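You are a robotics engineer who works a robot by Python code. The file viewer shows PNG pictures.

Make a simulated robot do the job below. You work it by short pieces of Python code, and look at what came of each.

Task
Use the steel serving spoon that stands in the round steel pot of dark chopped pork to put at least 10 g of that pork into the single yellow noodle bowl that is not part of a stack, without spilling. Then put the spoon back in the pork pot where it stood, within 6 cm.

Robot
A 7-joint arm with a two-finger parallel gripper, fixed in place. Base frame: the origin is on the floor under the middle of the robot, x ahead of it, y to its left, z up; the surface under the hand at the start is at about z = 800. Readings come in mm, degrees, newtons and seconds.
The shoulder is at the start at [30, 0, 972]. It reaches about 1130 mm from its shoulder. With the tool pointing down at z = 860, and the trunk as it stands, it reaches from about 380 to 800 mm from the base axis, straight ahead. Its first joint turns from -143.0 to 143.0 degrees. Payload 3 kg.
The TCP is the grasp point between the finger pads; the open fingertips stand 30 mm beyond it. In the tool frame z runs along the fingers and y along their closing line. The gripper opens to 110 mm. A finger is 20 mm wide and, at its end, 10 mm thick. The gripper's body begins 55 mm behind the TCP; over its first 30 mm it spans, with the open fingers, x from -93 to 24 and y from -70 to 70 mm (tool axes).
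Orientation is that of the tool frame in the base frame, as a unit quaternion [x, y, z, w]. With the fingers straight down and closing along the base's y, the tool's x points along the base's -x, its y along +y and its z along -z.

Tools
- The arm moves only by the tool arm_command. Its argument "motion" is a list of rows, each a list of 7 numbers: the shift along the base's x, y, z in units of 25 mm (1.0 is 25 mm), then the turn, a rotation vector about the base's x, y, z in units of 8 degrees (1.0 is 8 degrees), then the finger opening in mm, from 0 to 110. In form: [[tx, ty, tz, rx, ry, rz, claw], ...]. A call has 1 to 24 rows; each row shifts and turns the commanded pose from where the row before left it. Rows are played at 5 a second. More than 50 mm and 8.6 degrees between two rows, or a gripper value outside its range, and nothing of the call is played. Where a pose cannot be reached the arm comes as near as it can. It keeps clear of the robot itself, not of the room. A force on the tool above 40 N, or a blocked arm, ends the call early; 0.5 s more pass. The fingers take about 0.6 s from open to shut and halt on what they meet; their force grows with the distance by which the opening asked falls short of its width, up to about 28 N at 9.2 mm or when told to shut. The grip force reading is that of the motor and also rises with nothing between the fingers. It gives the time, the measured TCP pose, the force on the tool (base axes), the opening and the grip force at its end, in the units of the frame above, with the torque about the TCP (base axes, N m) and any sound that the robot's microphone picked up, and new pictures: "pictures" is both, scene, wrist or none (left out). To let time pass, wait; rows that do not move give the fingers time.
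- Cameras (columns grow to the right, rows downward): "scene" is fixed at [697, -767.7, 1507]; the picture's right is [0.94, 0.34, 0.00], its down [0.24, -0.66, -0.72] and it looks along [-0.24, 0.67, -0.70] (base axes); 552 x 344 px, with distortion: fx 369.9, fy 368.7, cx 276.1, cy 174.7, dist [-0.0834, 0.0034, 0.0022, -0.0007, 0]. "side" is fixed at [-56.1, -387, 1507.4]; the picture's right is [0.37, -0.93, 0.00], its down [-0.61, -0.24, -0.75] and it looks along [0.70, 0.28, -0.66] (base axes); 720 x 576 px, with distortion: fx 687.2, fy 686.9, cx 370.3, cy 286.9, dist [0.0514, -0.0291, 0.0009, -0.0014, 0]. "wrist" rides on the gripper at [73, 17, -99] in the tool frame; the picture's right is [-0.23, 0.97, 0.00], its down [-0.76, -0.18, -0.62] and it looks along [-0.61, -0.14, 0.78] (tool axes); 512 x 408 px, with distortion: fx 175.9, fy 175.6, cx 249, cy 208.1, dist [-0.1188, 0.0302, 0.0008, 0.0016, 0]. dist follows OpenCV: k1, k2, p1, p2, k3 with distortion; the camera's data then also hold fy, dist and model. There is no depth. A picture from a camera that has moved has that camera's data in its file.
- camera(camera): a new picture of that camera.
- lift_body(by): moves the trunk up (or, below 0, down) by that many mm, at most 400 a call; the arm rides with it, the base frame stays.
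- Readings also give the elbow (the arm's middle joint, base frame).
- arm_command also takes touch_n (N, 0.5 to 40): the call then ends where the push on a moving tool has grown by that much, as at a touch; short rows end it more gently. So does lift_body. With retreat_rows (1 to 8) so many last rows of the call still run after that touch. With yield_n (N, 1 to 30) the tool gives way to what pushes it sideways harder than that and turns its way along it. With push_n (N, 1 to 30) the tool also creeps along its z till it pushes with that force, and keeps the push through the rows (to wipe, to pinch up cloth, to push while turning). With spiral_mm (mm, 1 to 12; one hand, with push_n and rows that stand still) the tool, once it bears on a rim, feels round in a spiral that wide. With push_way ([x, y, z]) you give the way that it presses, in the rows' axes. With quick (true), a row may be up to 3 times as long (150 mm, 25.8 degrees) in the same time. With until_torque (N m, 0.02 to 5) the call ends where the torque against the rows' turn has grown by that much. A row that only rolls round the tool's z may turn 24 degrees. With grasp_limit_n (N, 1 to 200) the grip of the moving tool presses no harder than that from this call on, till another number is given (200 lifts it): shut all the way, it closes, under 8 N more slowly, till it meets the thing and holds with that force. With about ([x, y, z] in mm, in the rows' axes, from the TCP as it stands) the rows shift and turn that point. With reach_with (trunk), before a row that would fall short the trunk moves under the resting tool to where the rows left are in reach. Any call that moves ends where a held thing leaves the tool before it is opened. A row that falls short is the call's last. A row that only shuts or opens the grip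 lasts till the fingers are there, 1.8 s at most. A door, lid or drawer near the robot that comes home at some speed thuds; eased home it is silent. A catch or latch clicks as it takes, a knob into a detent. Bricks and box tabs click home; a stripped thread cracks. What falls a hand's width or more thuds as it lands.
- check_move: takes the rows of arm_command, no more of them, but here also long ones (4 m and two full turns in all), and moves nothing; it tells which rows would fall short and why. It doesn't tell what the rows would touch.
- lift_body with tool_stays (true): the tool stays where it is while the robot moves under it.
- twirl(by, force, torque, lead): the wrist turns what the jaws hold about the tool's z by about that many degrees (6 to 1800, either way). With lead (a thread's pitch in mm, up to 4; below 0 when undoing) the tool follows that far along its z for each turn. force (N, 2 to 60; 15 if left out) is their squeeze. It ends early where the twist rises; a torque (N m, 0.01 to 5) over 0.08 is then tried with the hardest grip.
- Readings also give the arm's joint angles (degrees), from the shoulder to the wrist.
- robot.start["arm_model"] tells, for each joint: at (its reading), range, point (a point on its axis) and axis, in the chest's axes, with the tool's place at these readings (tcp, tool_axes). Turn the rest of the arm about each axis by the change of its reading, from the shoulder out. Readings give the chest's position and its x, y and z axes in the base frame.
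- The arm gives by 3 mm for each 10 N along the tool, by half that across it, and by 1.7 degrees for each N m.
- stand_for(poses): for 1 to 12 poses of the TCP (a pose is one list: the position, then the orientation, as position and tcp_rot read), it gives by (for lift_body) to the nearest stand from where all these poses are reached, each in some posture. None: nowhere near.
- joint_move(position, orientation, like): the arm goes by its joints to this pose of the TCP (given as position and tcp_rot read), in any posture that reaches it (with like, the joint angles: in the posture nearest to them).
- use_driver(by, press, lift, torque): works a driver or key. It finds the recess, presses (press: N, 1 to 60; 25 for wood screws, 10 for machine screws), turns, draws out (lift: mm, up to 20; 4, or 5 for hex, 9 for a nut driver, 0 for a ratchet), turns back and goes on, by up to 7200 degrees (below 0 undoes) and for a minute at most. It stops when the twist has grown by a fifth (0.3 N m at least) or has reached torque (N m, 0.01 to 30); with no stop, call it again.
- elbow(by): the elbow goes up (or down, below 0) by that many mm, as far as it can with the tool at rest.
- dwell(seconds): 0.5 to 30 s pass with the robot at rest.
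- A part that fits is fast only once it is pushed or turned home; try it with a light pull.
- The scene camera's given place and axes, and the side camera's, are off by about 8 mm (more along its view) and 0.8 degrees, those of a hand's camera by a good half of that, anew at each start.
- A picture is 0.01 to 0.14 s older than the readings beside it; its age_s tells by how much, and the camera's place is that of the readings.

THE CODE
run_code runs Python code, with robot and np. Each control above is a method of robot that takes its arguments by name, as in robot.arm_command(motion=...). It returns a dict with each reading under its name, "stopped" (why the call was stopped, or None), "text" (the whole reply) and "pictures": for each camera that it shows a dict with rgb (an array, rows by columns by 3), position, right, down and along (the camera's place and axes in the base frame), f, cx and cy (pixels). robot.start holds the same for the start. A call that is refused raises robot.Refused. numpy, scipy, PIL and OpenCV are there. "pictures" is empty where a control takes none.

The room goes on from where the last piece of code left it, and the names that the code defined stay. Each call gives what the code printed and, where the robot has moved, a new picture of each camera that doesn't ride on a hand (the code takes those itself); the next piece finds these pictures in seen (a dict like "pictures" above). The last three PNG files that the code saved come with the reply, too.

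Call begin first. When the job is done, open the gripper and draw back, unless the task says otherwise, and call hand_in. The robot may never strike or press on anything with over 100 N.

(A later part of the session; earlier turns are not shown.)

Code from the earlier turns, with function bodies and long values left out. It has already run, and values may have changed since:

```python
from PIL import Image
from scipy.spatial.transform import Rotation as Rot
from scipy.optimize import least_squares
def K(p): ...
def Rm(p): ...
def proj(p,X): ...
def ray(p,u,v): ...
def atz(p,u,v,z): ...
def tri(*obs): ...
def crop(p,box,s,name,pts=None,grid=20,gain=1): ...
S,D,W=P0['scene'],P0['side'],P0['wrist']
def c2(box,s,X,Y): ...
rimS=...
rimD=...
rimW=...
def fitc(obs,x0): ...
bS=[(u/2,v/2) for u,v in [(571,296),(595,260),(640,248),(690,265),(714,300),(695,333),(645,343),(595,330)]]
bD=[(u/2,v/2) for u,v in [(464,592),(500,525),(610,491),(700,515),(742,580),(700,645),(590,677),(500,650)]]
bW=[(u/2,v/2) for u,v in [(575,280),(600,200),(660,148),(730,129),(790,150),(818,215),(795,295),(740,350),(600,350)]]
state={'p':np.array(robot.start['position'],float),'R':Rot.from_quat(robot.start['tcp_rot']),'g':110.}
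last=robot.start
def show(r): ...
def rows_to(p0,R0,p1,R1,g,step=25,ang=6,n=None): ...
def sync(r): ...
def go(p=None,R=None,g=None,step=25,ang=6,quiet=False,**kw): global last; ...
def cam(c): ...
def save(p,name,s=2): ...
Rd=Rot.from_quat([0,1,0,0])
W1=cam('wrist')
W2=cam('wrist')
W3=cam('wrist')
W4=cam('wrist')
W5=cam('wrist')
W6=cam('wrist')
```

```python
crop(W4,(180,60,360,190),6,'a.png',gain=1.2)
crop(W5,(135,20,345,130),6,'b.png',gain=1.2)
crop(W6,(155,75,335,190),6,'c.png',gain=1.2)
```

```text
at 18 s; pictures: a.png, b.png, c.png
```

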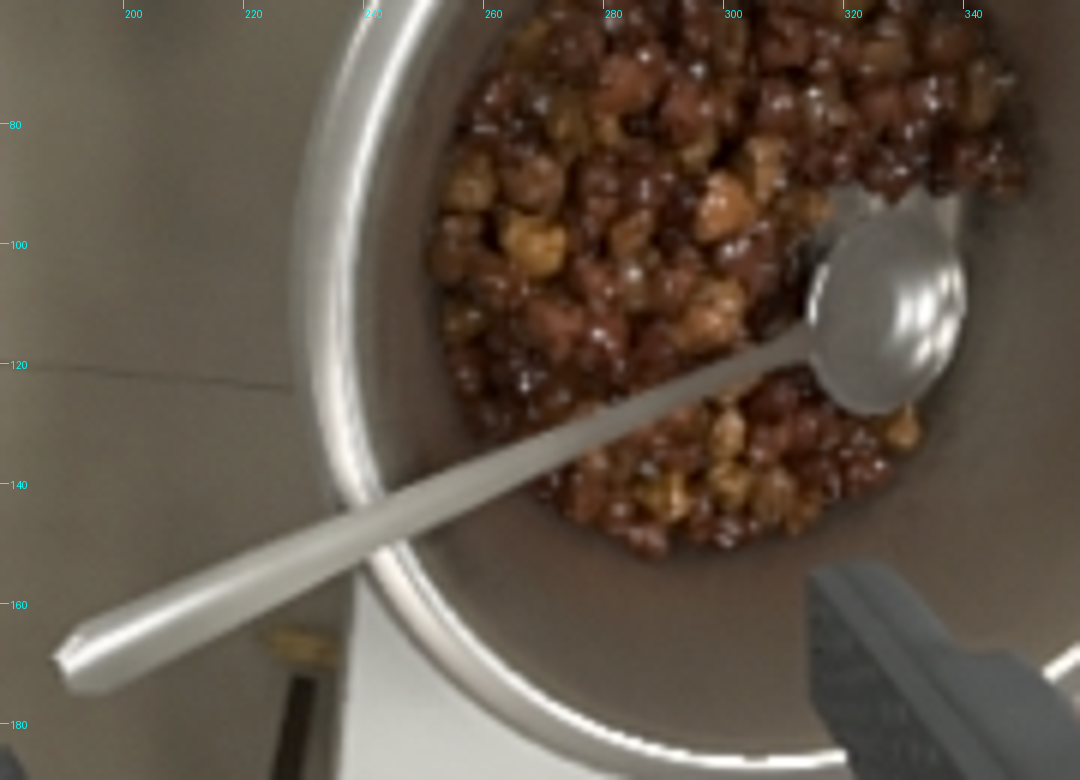

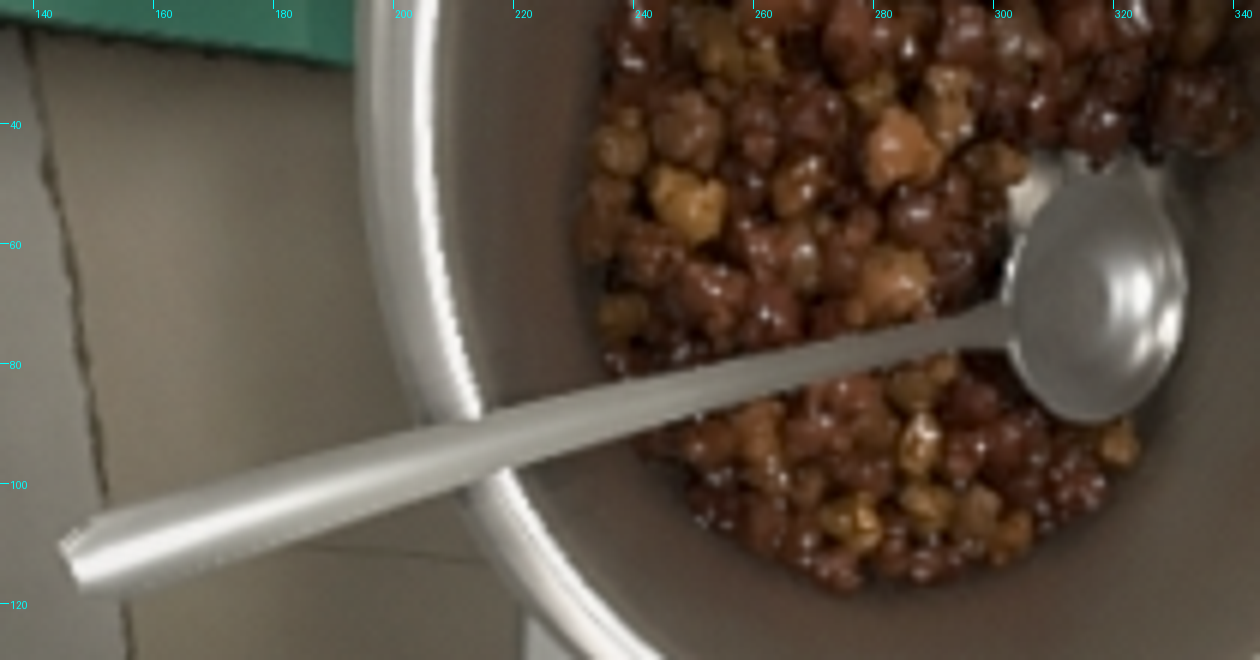

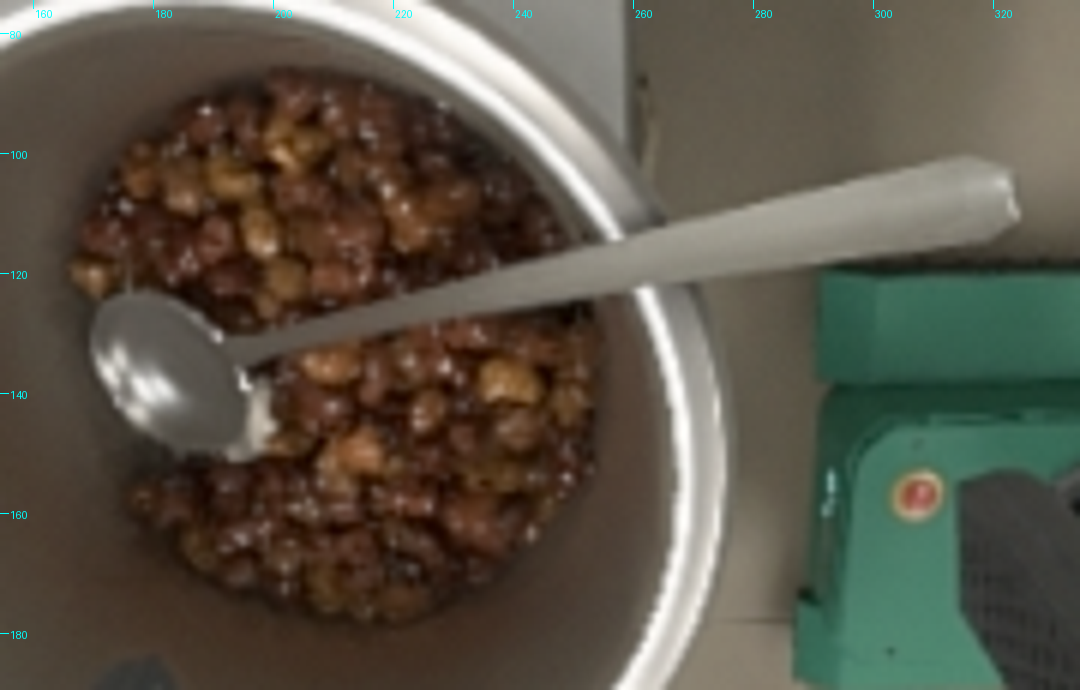

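```python
crop(W2,(225,130,335,220),9,'a.png',gain=1.2)
crop(W3,(220,115,410,250),6,'b.png',gain=1.2)
```

```text
at 18 s; pictures: a.png, b.png
```

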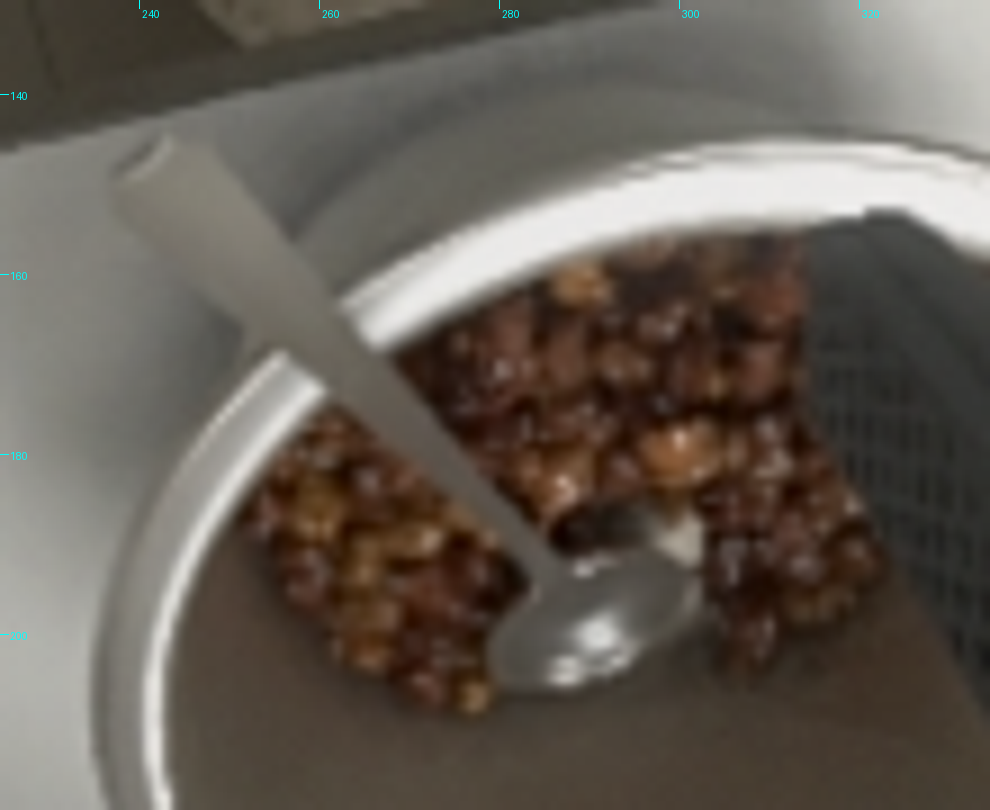

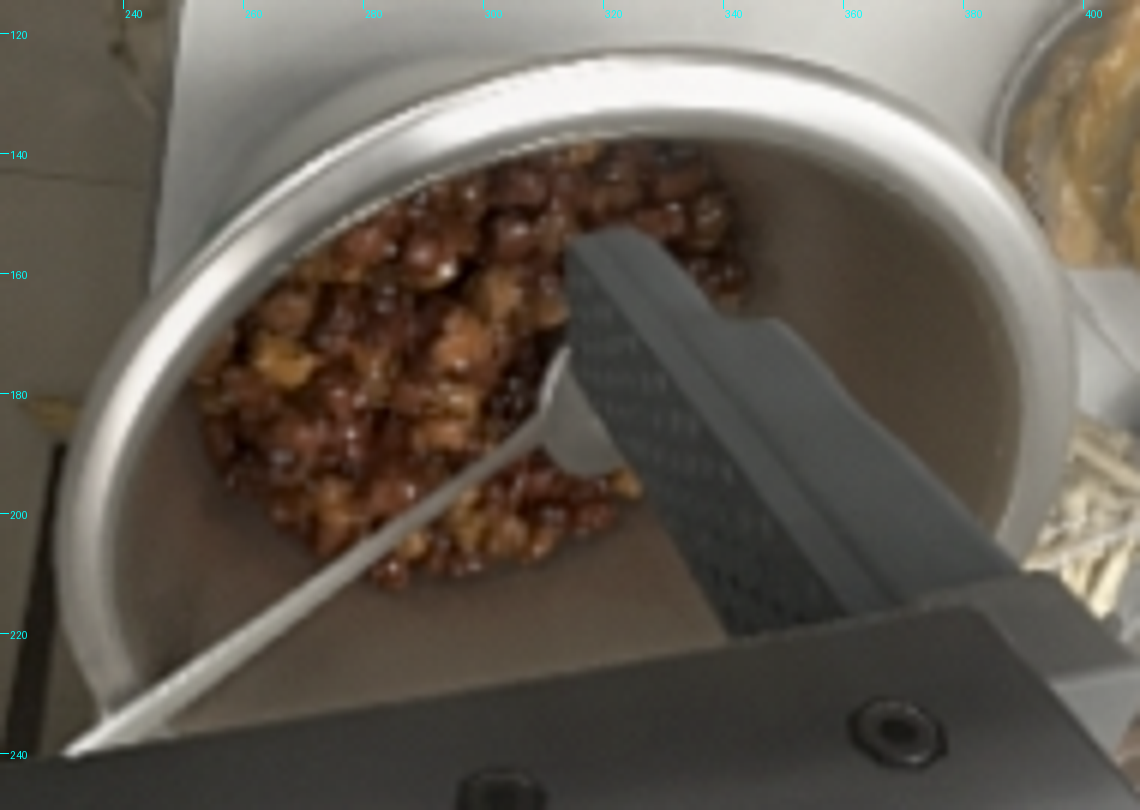

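```python
V={'S':S,'D':D,'W0':W,'W1':W1,'W2':W2,'W3':W3,'W4':W4,'W5':W5,'W6':W6}
B={'S':((190,170),6),'D':((430,240),5),'W0':((0,110),5),'W1':((140,30),5),'W2':((225,130),9),'W3':((220,115),6),'W4':((180,60),6),'W5':((135,20),6),'W6':((155,75),6)}
def cc(k,q): return c2(B[k][0],B[k][1],*q)
obs={
'end':{'S':(72,281),'D':(790,746),'W0':(55,123),'W1':(74,87),'W2':(138,158),'W4':(61,668),'W5':(68,562),'W6':(1016,193)},
'neck':{'S':(652,575),'D':(570,577),'W1':(574,620),'W2':(555,575),'W3':(543,420),'W4':(812,340),'W5':(1005,325),'W6':(232,352)},
'yel':{'W0':(820,203),'W1':(561,393),'W2':(582,284),'W3':(284,362),'W4':(535,245),'W5':(688,203),'W6':(510,380)},
'ora':{'W0':(902,310),'W1':(631,520),'W2':(680,455),'W3':(465,343),'W4':(724,207),'W5':(900,148),'W6':(358,452),'S':(578,455),'D':(432,610)},
'sm':{'W1':(540,713),'W2':(474,697),'W3':(626,483),'W4':(902,428),'W5':(1118,445),'W6':(94,277),'D':(680,527)},
}
obs={n:{k:cc(k,q) for k,q in o.items()} for n,o in obs.items()}
obs['btn']={'S':cc('S',(174,489)),'W6':cc('W6',(917,496)),'W3':(360/2-.25,36/2-.25)}
def adj(p,x):
    q=dict(p); M=Rm(p); q['position']=np.array(p['position'])+x[:3]@M
    M2=Rot.from_rotvec(x[3:6],degrees=True).as_matrix()@M
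    q['right'],q['down'],q['along']=M2; return q
names=list(obs)
X0=np.array([tri(*[(V[k],*uv) for k,uv in obs[n].items()])[0] for n in names])
def cams(x): return {k:adj(p,x[0:6] if k[0]=='W' else x[6:12] if k=='S' else x[12:18]) for k,p in V.items()}
def f(x):
    C=cams(x); r=[]
    for i,n in enumerate(names):
        for k,uv in obs[n].items(): r+=list((proj(C[k],x[18+3*i:21+3*i])[0]-uv)/0.6)
    r+=list(x[:3]/3)+list(x[3:6]/.35)+list(x[6:9]/5)+list(x[9:12]/.6)+list(x[12:15]/5)+list(x[15:18]/.6)
    return r
s=least_squares(f,np.r_[np.zeros(18),X0.ravel()]); cal=s.x[:18]
np.set_printoptions(suppress=True,precision=2,linewidth=160)
print(cal.reshape(3,6)); PT={n:s.x[18+3*i:21+3*i] for i,n in enumerate(names)}; print(PT); print(np.std(s.fun),np.abs(s.fun).max())
C=cams(cal)
def cam(c):
    p=robot.camera(camera=c)['pictures'][c]
    return adj(p,cal[0:6] if c=='wrist' else cal[6:12] if c=='scene' else cal[12:18])
d=PT['neck']-PT['end']; print(np.linalg.norm(d),np.degrees(np.arctan2(d[1],d[0])),np.degrees(np.arcsin(d[2]/np.linalg.norm(d))))
rim={'S':rimS,'D':rimD,'W0':rimW,'W1':[cc('W1',q) for q in [(220,580),(250,430),(420,240),(620,184),(800,220),(930,340),(995,530),(590,930),(400,885),(270,750)]]}
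print(fitc([(C[k],v) for k,v in rim.items()],[570,-350,935,110]))
print(fitc([(C['S'],bS),(C['D'],bD),(C['W0'],bW)],[520,-100,880,90]))
# spoon bowl outline
ol={'D':[(440,530),(470,503),(545,495),(620,508),(657,538),(625,568),(490,570)],
'W1':[(541,675),(555,640),(620,601),(660,615),(672,650),(645,697),(595,716),(555,703)],
'W4':[(807,310),(825,255),(940,225),(966,295),(940,370),(875,414),(825,385)],
'W5':[(1003,300),(1025,225),(1160,200),(1187,290),(1160,380),(1090,423),(1030,390)],
'W6':[(90,340),(105,303),(145,292),(200,315),(250,400),(200,455),(140,432),(103,390)],
'W2':[(488,660),(510,615),(640,560),(695,585),(665,640),(600,678),(530,690)],
'S':[(650,575),(665,540),(705,527),(755,545),(795,585),(670,620)]}
def fb(x):
    Rb=Rot.from_euler('ZYX',x[3:6],degrees=True).as_matrix(); r=[]
    for k,pts in ol.items():
        for q in pts:
            o,dd=ray(C[k],*cc(k,q)); t=((x[:3]-o)@Rb[:,2])/(dd@Rb[:,2]); l=(o+t*dd-x[:3])@Rb
            r.append((np.hypot(l[0]/x[6],l[1]/x[7])-1)*25)
    r.append((x[3]-17)/2)
    return r
sb=least_squares(fb,[622,-358,835,17,20,0,25,28]); print(sb.x,np.std(sb.fun))
```

```text
[[ 3.01  2.55  1.59  0.03  0.32 -0.21]
 [-2.62  3.07 -4.29  0.46 -0.07  0.17]
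 [ 1.8   2.87 -1.58  0.45  0.   -0.03]]
{'end': array([ 426.74, -424.03,  983.9 ]), 'neck': array([ 601.56, -371.39,  834.48]), 'yel': array([ 517.63, -357.32,  841.65]), 'ora': array([ 564.39, -341.43,  848.14]), 'sm': array([ 643.21, -395.2 ,  823.35]), 'btn': array([192.39, -58.72, 232.63])}
0.6862237420320142 3.084200960298726
235.92065125745825 16.760358020353273 -39.296947028966116
(array([ 575. , -358.3,  927.5,  114. ]), array([-3.1, -3.1, -2.3, -1.8, -1.2, -2.4,  1.2,  2.8, -0.4, -0.7, -0.2, -2.5,  0.1,  0.3, -1.6, -2.1, -2.1, -2.5, -1.2, -1.2, -0.9,  0.3,  1.4,  2.5,  1.3,
        0.1, -0.5, -0.6, -1.3, -1.5,  0.1,  1.4,  1.3,  1.3,  1. ,  5. , 12.5, -1.4, -1.2, -0.3,  0.9,  2.9,  2.1,  2.2, -2.1, -0.2, -2.5]))
(array([557. , -39.7, 880.8,  95.1]), array([-1.9, -3.9,  3. , -1.9, -1.4,  1.1, -1.1,  0.8, -3.7, -2.5, -1.7, -1.3,  2.2,  2. ,  0.9, -2.5, -1.4,  1.2,  0.5,  1.2,  1.9,  3.5,  4.6,  1.6, -1. ]))
[ 628.34 -362.06  821.19   16.97   26.03   -5.43   32.49   28.89] 0.847254789206151
at 18 s; pictures: none, as the robot has not moved
```

```python
E0=PT['end'].copy(); N0=PT['neck'].copy()
def Rs(az,pit,roll=0): return Rot.from_euler('ZYX',[az,pit,roll],degrees=True)  # x along handle to the bowl, z handle normal
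Rs0=Rs(16.8,39.3)
bc=Rs0.inv().apply(sb.x[:3]-E0); print('bowl centre in spoon frame',bc)
GD=28
def tool_in_spoon(side,yaw=0):
    # tool z = spoon x ; camera (tool x) to spoon's left(+1)/right(-1)
    z=np.array([1.,0,0]); x=np.array([0,side*1.,0]); y=np.cross(z,x)
    return Rot.from_euler('z',yaw,degrees=True)*Rot.from_matrix(np.c_[x,y,z])
def pose_b(b,az,pit,roll,G):
    R=Rs(az,pit,roll); return np.array(b)+R.apply(np.array([GD,0,0])-bc), R*G
def pl(p,R): return [float(v) for v in list(p)+list(R.as_quat())]
for side in (1,-1):
    G=tool_in_spoon(side)
    tests={'grasp':(sb.x[:3],16.8,39.3,0),'steep':([540,-368,835],17,65,0),'level':([630,-342,890],17,13,0),'out':([600,-350,960],17,13,0)}
    for az in (17,30,45,60):
        tests['over%d'%az]=([557,-40,960],az,13,0); tests['pour%d'%az]=([557,-40,860],az,30,90)
    for n,t in tests.items():
        p,R=pose_b(*t,G)
        r=robot.stand_for(poses=[pl(p,R)]); print(side,n,p.round(),r['text'][:200])
```

```text
bowl centre in spoon frame [266.26   1.06   7.68]
1 grasp [ 447. -418.  966.] by: 0.0
1 steep [ 437. -400. 1048.] by: 0.0
1 level [ 407. -411.  936.] by: 0.0
1 out [ 377. -419. 1006.] by: 0.0
1 over17 [ 334. -109. 1006.] by: None
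1 pour17 [357. -93. 978.] by: -300.0
1 over30 [ 355. -158. 1006.] by: 100.0
1 pour30 [ 374. -137.  978.] by: -200.0
1 over45 [ 392. -206. 1006.] by: 0.0
1 pour45 [ 405. -181.  978.] by: 0.0
1 over60 [ 441. -243. 1006.] by: 0.0
1 pour60 [ 447. -215.  978.] by: 0.0
-1 grasp [ 447. -418.  966.] by: 0.0
-1 steep [ 437. -400. 1048.] by: 0.0
-1 level [ 407. -411.  936.] by: 0.0
-1 out [ 377. -419. 1006.] by: 0.0
-1 over17 [ 334. -109. 1006.] by: None
-1 pour17 [357. -93. 978.] by: -300.0
-1 over30 [ 355. -158. 1006.] by: 100.0
-1 pour30 [ 374. -137.  978.] by: -200.0
-1 over45 [ 392. -206. 1006.] by: 0.0
-1 pour45 [ 405. -181.  978.] by: 0.0
-1 over60 [ 441. -243. 1006.] by: 0.0
-1 pour60 [ 447. -215.  978.] by: 0.0
at 18 s; pictures: scene, side
```

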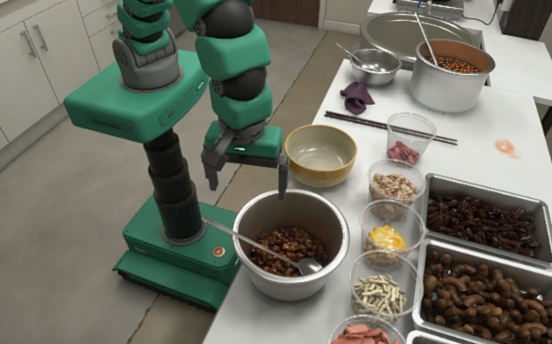

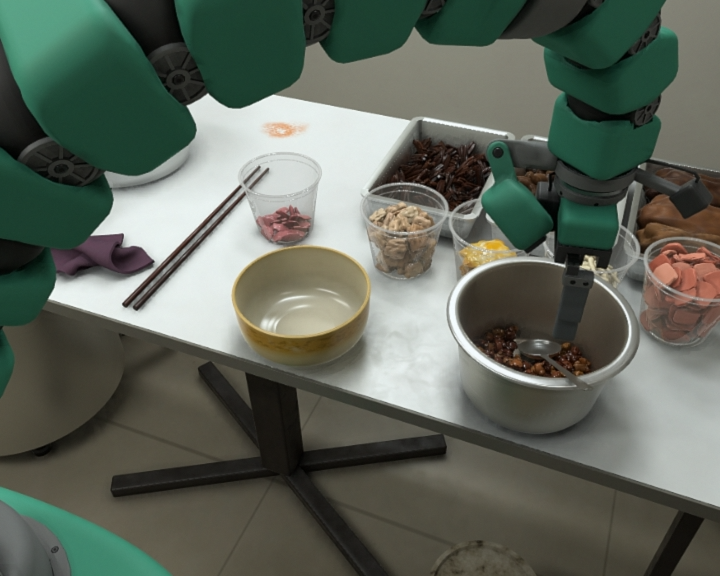

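```python
G=tool_in_spoon(1)
def chk(seq,g=30.):
    p,R=state['p'],state['R']; rows=[]
    for p1,R1 in seq:
        rows+=rows_to(p,R,p1,R1,g,n=1); p,R=np.array(p1,float),R1
    r=robot.check_move(motion=[[float(x) for x in q] for q in rows]); print(r['text'])
    return r
pg,Rg=pose_b(sb.x[:3],16.8,39.3,0,G)
h0=Rs0.apply([1,0,0])
seq=[([500,-380,1100],Rd),([450,-400,1100],Rot.from_euler('z',-73,degrees=True)*Rd),(pg-100*h0+[0,0,50],Rg),(pg-100*h0,Rg),(pg,Rg)]
for t in [([560,-362,880],17,60,0),([540,-368,835],17,65,0),([625,-342,822],17,40,0),([630,-342,890],17,13,0),([600,-350,965],17,13,0),([590,-250,965],35,13,0),([557,-40,965],50,13,0),([557,-40,895],50,13,0),([557,-40,860],50,30,45),([557,-40,860],50,30,100)]:
    seq.append(pose_b(*t,G))
r=chk(seq); print({k:v for k,v in r.items() if k!='text'})
```

```text
every row is in reach
{'stopped': None, 'every row is in reach': '', 'pictures': {}}
at 18 s; pictures: scene, side
```

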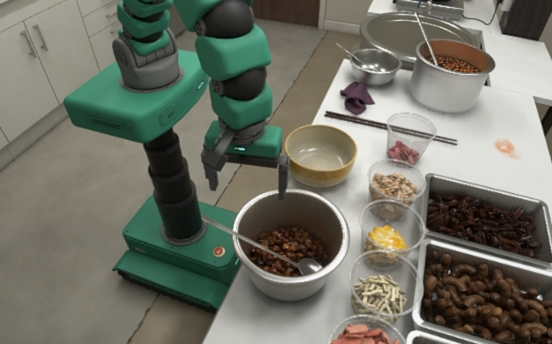

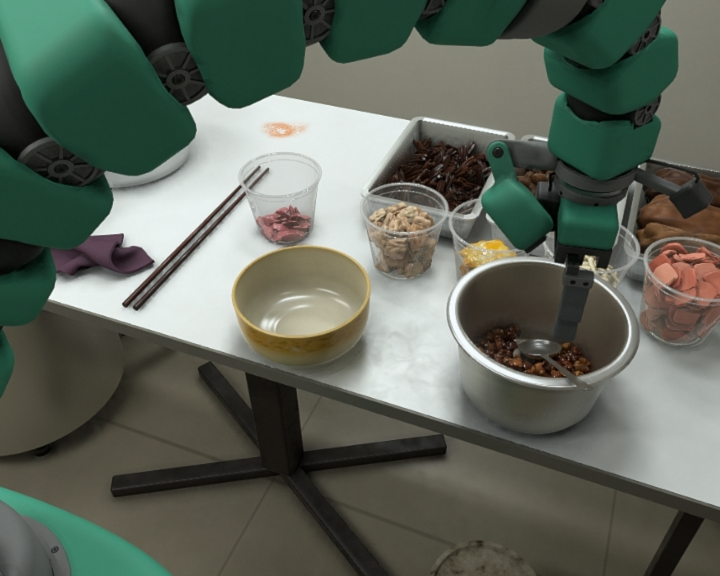

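```python
go(*seq[0],quiet=True); go(*seq[1],g=40,quiet=True); go(*seq[2],quiet=False); go(*seq[3])
W7=cam('wrist'); 
im=proj(W7,[E0,N0,sb.x[:3]]); print(im)
crop(W7,(150,80,400,280),4,'a.png',pts=im,gain=1.2)
```

```text
{'stopped': None, 'clock': 27.7, 'position': [373.0, -438.9, 1082.5], 'tcp_rot': [0.538, 0.726, 0.344, 0.256], 'wrist_force': [-0.4, 0.2, 0.2], 'moment': [0.0, 0.03, 0.02], 'finger_gap': 39.5, 'grip_force': 0.1, 'joint angles': [42.0, 8.5, 36.4, 21.0, -12.8, 18.8, -4.6], 'elbow': [35.6, -353.3, 1344.4]}
{"joints allow a turn about the tool's z of": [210.0, -170.0]}
{'stopped': None, 'clock': 28.8, 'position': [374.0, -437.9, 1032.3], 'tcp_rot': [0.538, 0.726, 0.344, 0.257], 'wrist_force': [0.3, -0.3, 0.7], 'moment': [-0.01, 0.02, 0.04], 'finger_gap': 39.5, 'grip_force': 0.1, 'joint angles': [43.1, 10.6, 36.7, 21.6, -9.4, 17.3, -11.5], 'elbow': [46.0, -364.5, 1313.5]}
{"joints allow a turn about the tool's z of": [220.0, -160.0]}
[[246.22 160.12]
 [247.87 116.08]
 [251.13 112.2 ]]
at 29 s; pictures: scene, side, a.png
```

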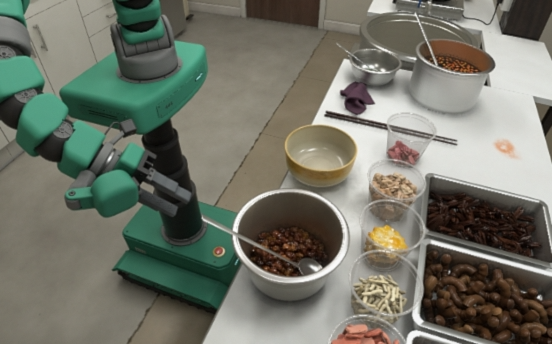

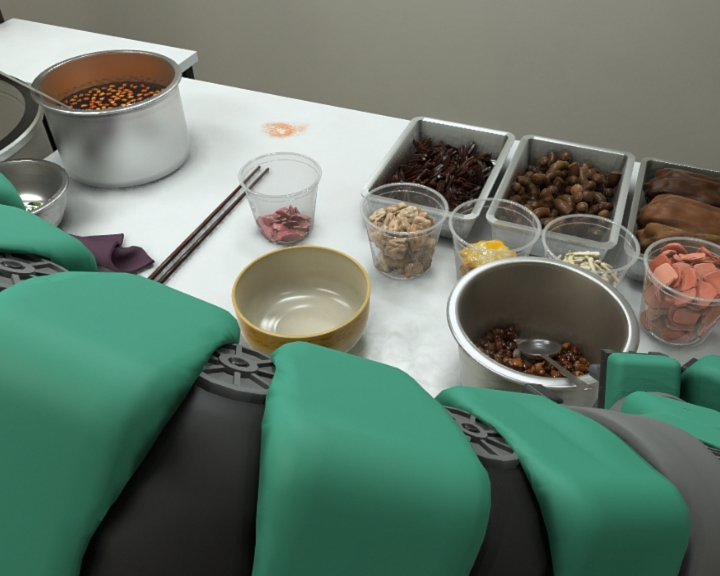

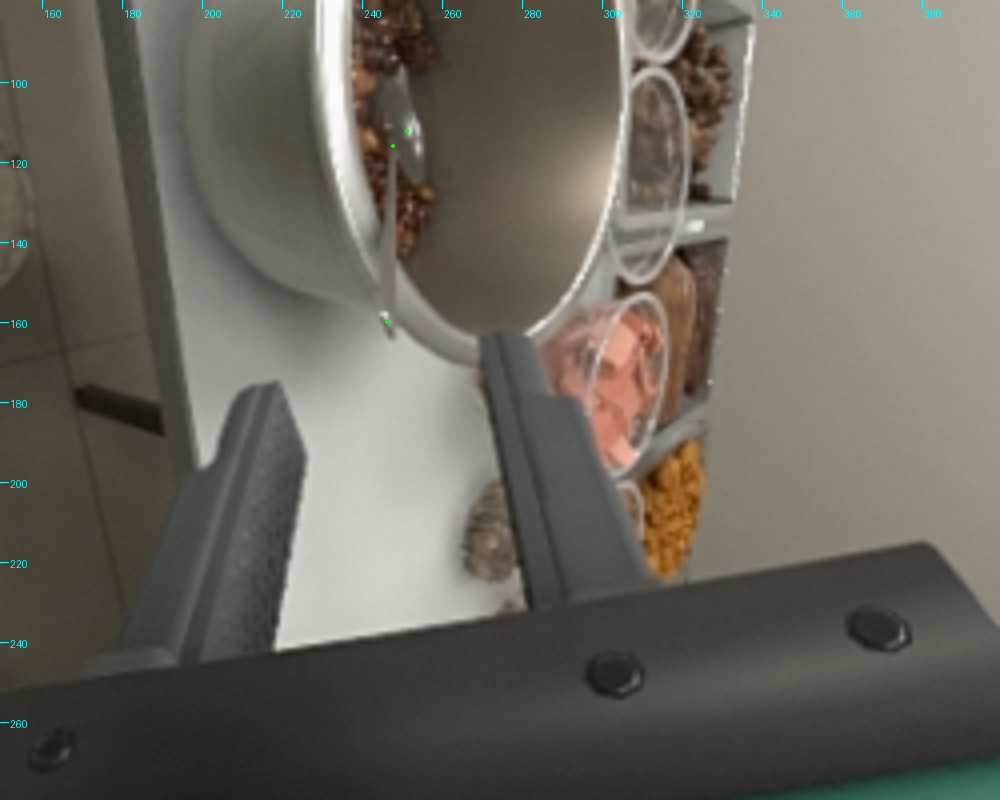

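```python
off=np.array(last['position'])-state['p']; print(off)
go(pg-65*h0-off,Rg,g=24,step=10,quiet=True)
go(pg-off-0*h0,Rg,step=5,touch_n=3)
print(pg, (Rot.from_quat(last['tcp_rot'])*Rg.inv()).as_rotvec(degrees=True))
W8=cam('wrist'); 
crop(W8,(170,80,340,260),5,'a.png',pts=proj(W8,[E0,N0,sb.x[:3]]),gain=1.3)
S1=cam('scene'); crop(S1,(130,150,370,310),4,'b.png')
```

```text
[0.6  2.24 2.8 ]
{'stopped': None, 'clock': 32.9, 'position': [446.8, -418.9, 967.0], 'tcp_rot': [0.537, 0.727, 0.344, 0.255], 'wrist_force': [0.1, 0.5, -0.8], 'moment': [-0.03, -0.01, -0.04], 'finger_gap': 23.5, 'grip_force': 0.0, 'joint angles': [33.7, 13.8, 36.7, 21.0, 2.2, 14.7, -19.5], 'elbow': [120.9, -370.2, 1276.7]}
{"joints allow a turn about the tool's z of": [220.0, -150.0]}
[ 447.49 -417.77  966.16] [-0.07 -0.02  0.26]
at 33 s; pictures: scene, side, a.png, b.png
```

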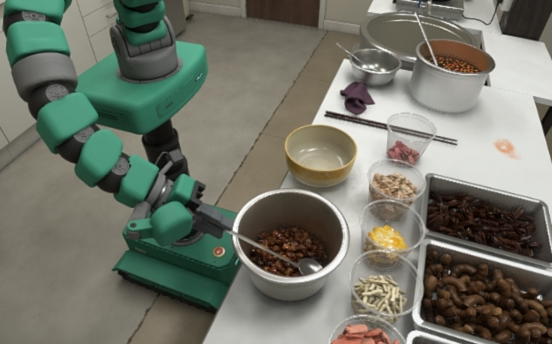

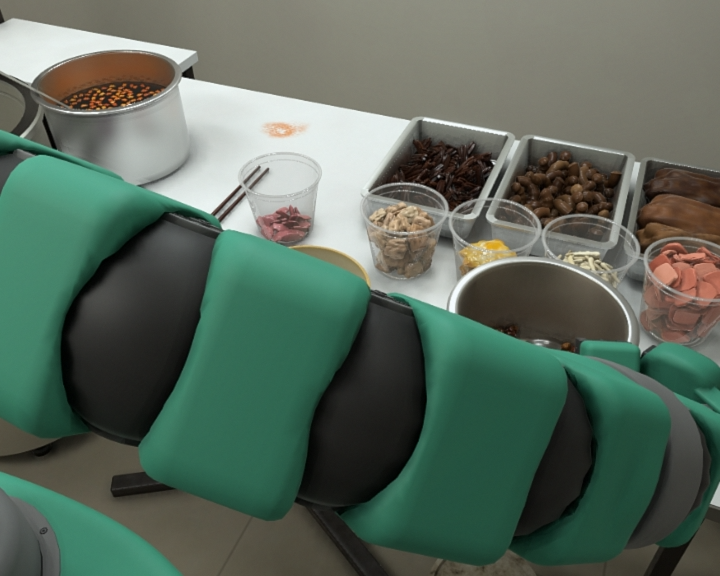

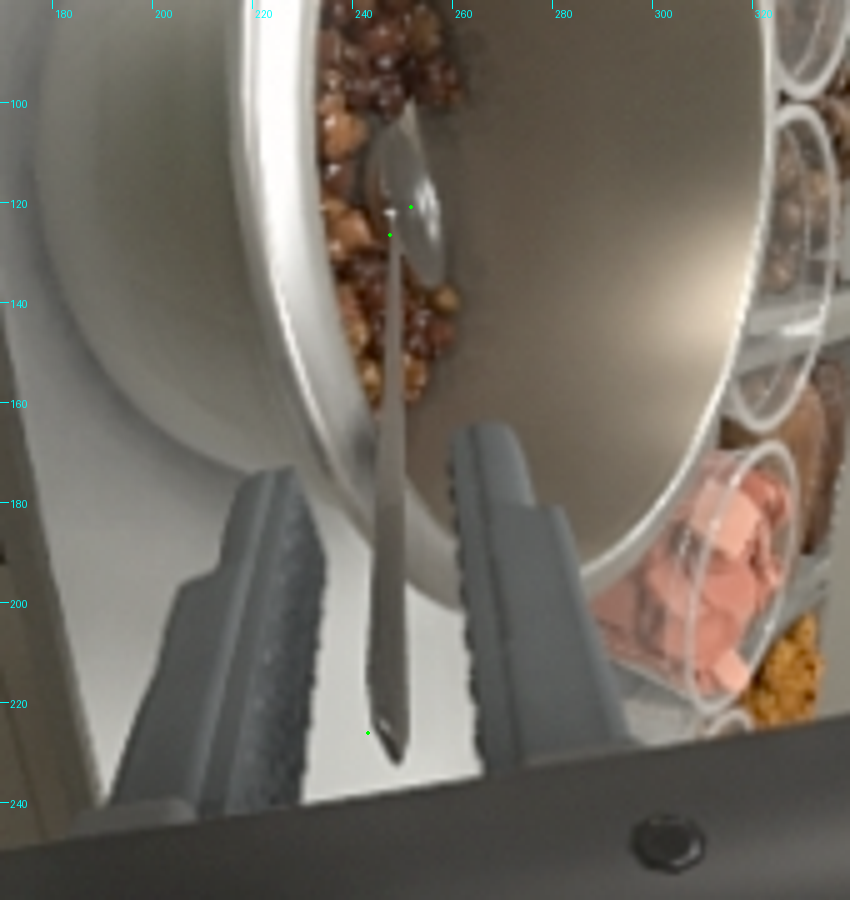

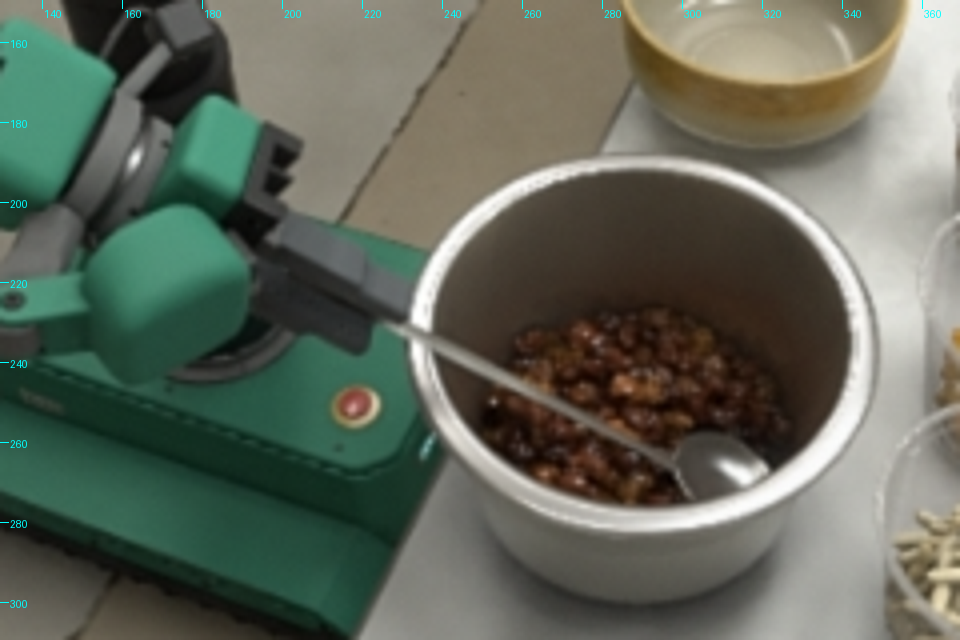

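```python
n0=Rs0.apply([0,0,1])
go(state['p']+1.2*n0,quiet=True)
r=robot.dwell(seconds=2); F0=np.array(r['wrist_force']); M0=np.array(r['moment']); show(r)
go(g=10,quiet=True); go(g=0)
r=robot.dwell(seconds=1); show(r)
grasp_cmd=(state['p'].copy(),state['R']); grasp_meas=(np.array(r['position']),Rot.from_quat(r['tcp_rot']))
W9=cam('wrist'); 
crop(W9,(170,80,340,260),5,'a.png',pts=proj(W9,[E0,N0,sb.x[:3]]),gain=1.3)
S1=cam('scene'); crop(S1,(130,150,370,310),4,'b.png')
```

```text
{'stopped': None, 'clock': 35.6, 'position': [448.2, -419.5, 968.2], 'tcp_rot': [0.538, 0.726, 0.343, 0.257], 'wrist_force': [0.4, -0.3, -0.1], 'moment': [-0.03, 0.0, 0.01], 'finger_gap': 23.5, 'grip_force': 0.0, 'joint angles': [34.7, 14.1, 35.7, 21.3, 4.8, 14.4, -21.2], 'elbow': [124.5, -377.4, 1278.5]}
{'mean force': [0.03, -0.11, -0.04]}
{'stopped': None, 'clock': 36.7, 'position': [447.3, -419.4, 968.2], 'tcp_rot': [0.537, 0.725, 0.346, 0.257], 'wrist_force': [1.5, 0.4, 0.7], 'moment': [0.07, -0.21, 0.04], 'finger_gap': 2.8, 'grip_force': 28.2, 'joint angles': [34.6, 14.1, 35.9, 21.2, 4.9, 14.5, -21.5], 'elbow': [120.8, -373.2, 1278.8]}
{'mean force': [0.56, -0.02, 0.83], "joints allow a turn about the tool's z of": [220.0, -150.0]}
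{'stopped': None, 'clock': 37.7, 'position': [447.3, -419.4, 968.2], 'tcp_rot': [0.538, 0.724, 0.346, 0.258], 'wrist_force': [1.6, 1.0, 1.9], 'moment': [0.07, -0.2, 0.04], 'finger_gap': 2.8, 'grip_force': 27.9, 'joint angles': [34.5, 14.1, 35.9, 21.2, 4.9, 14.6, -21.5], 'elbow': [120.8, -373.2, 1278.8]}
{'mean force': [1.32, 1.04, 2.2]}
at 38 s; pictures: scene, side, a.png, b.png
```

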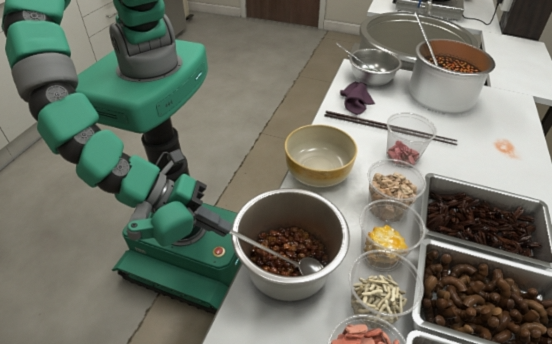

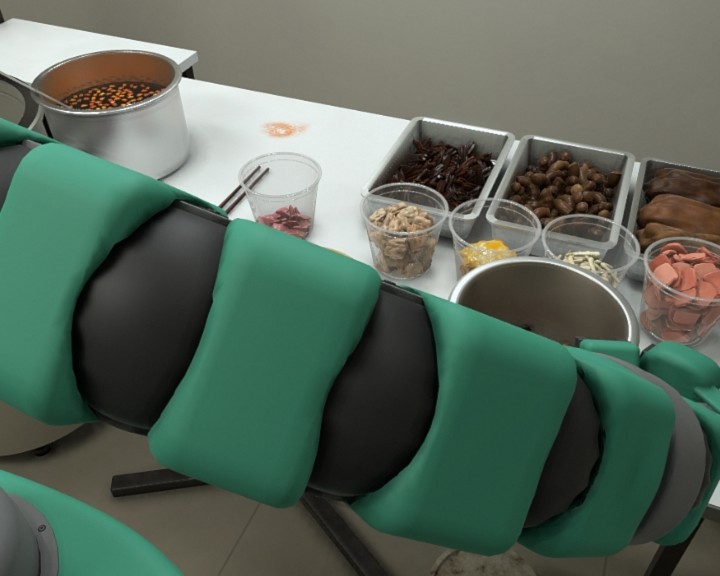

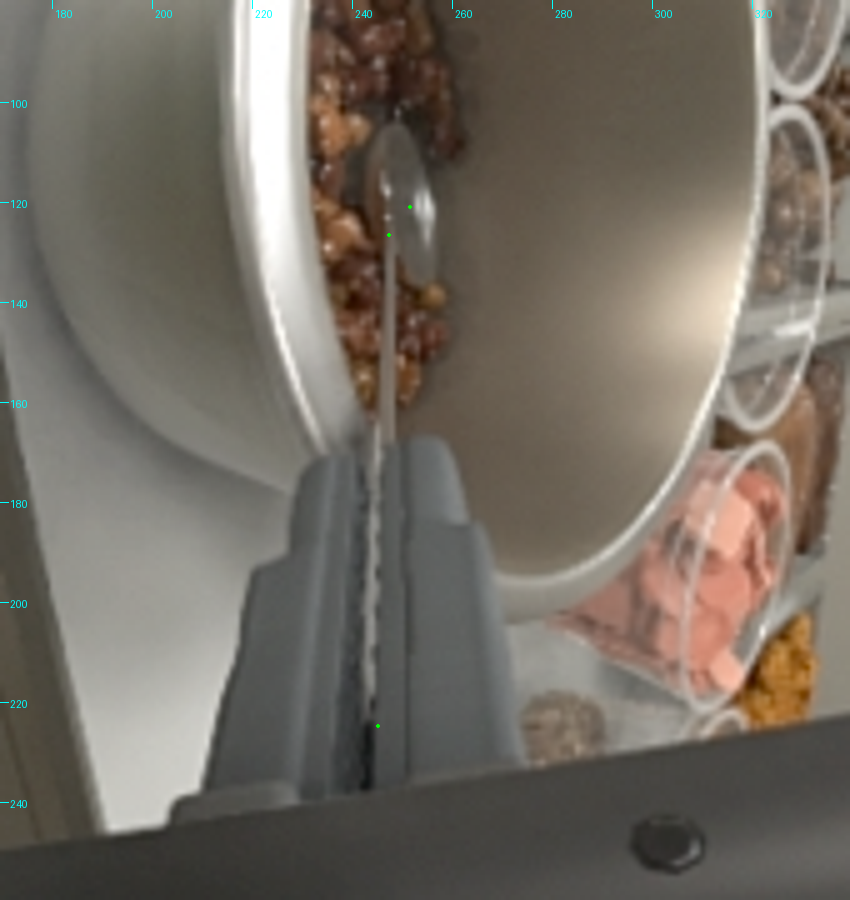

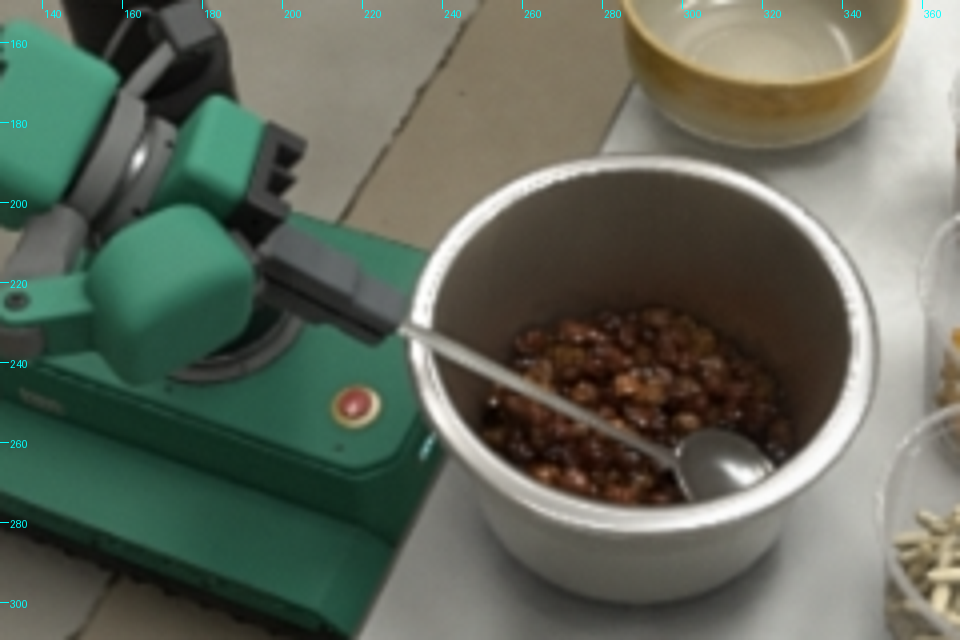

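```python
go(state['p']+[0,0,25],step=5)
off=np.array(last['position'])-state['p']; print(off)
state['p']=state['p']+off; grasp_p=grasp_cmd[0]+off
go(*pose_b([600,-350,900],17,30,0,G),step=10,ang=2,quiet=True)
go(*pose_b([590,-354,960],17,13,0,G),step=10,ang=2)
r=robot.dwell(seconds=8); show(r); print(r['text'])
Wa=cam('wrist'); Sa=cam('scene'); Da=cam('side')
def spoon_pts(r):
    R=Rot.from_quat(r['tcp_rot'])*G.inv(); p=np.array(r['position'])
    t=np.linspace(0,2*np.pi,24); Rb=Rot.from_euler('y',-BEND,degrees=True)
    loc=bc-[GD,0,0]+Rb.apply(np.c_[32.5*np.cos(t),29*np.sin(t),0*t])
    return p+R.apply(loc)
BEND=13
crop(Wa,(200,70,300,190),8,'a.png',pts=proj(Wa,spoon_pts(r)),gain=1.3)
crop(Sa,(200,150,370,310),6,'b.png',pts=proj(Sa,spoon_pts(r)))
crop(Da,(440,200,660,400),5,'c.png',pts=proj(Da,spoon_pts(r)))
```

```text
{'stopped': None, 'clock': 43.3, 'position': [447.0, -419.6, 990.8], 'tcp_rot': [0.54, 0.726, 0.342, 0.255], 'wrist_force': [0.1, 0.1, -0.2], 'moment': [-0.01, 0.07, 0.01], 'finger_gap': 2.8, 'grip_force': 27.8, 'joint angles': [36.9, 13.3, 34.1, 21.8, 4.3, 14.4, -18.2], 'elbow': [121.3, -373.2, 1297.9]}
{"joints allow a turn about the tool's z of": [220.0, -150.0]}
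[-0.62  0.19  1.51]
{'stopped': None, 'clock': 47.1, 'position': [366.6, -422.9, 1006.9], 'tcp_rot': [0.466, 0.629, 0.498, 0.372], 'wrist_force': [0.6, -0.6, -0.6], 'moment': [-0.01, 0.09, 0.0], 'finger_gap': 2.8, 'grip_force': 28.3, 'joint angles': [54.2, 16.4, 35.0, 23.2, 26.3, 21.7, -49.6], 'elbow': [17.1, -393.0, 1238.4]}
{"joints allow a turn about the tool's z of": [240.0, -120.0]}
{'stopped': None, 'clock': 55.1, 'position': [366.7, -422.8, 1006.6], 'tcp_rot': [0.467, 0.63, 0.497, 0.372], 'wrist_force': [0.2, -0.4, 0.2], 'moment': [-0.07, 0.06, 0.01], 'finger_gap': 2.8, 'grip_force': 28.0, 'joint angles': [54.1, 16.4, 35.1, 23.2, 26.2, 21.7, -49.5], 'elbow': [16.0, -391.1, 1241.0]}
{'mean force': [-0.04, -0.06, -0.54]}
clock: 55.1
position: [366.7, -422.8, 1006.6]
tcp_rot: [0.467, 0.63, 0.497, 0.372]
wrist_force: [0.2, -0.4, 0.2]
mean force: [-0.04, -0.06, -0.54]
moment: [-0.07, 0.06, 0.01]
finger_gap: 2.8
grip_force: 28.0
joint angles: [54.1, 16.4, 35.1, 23.2, 26.2, 21.7, -49.5]
elbow: [16.0, -391.1, 1241.0]
trunk travel left (down, up): [-384.0, 106.0]
chest position: [-0.2, 0.4, 1086.1]
chest axes: [[1.0, 0.0, -0.0002], [0.0, 1.0, 0.0001], [0.0002, -0.0001, 1.0]]
at 55 s; pictures: scene, side, a.png, b.png, c.png
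```

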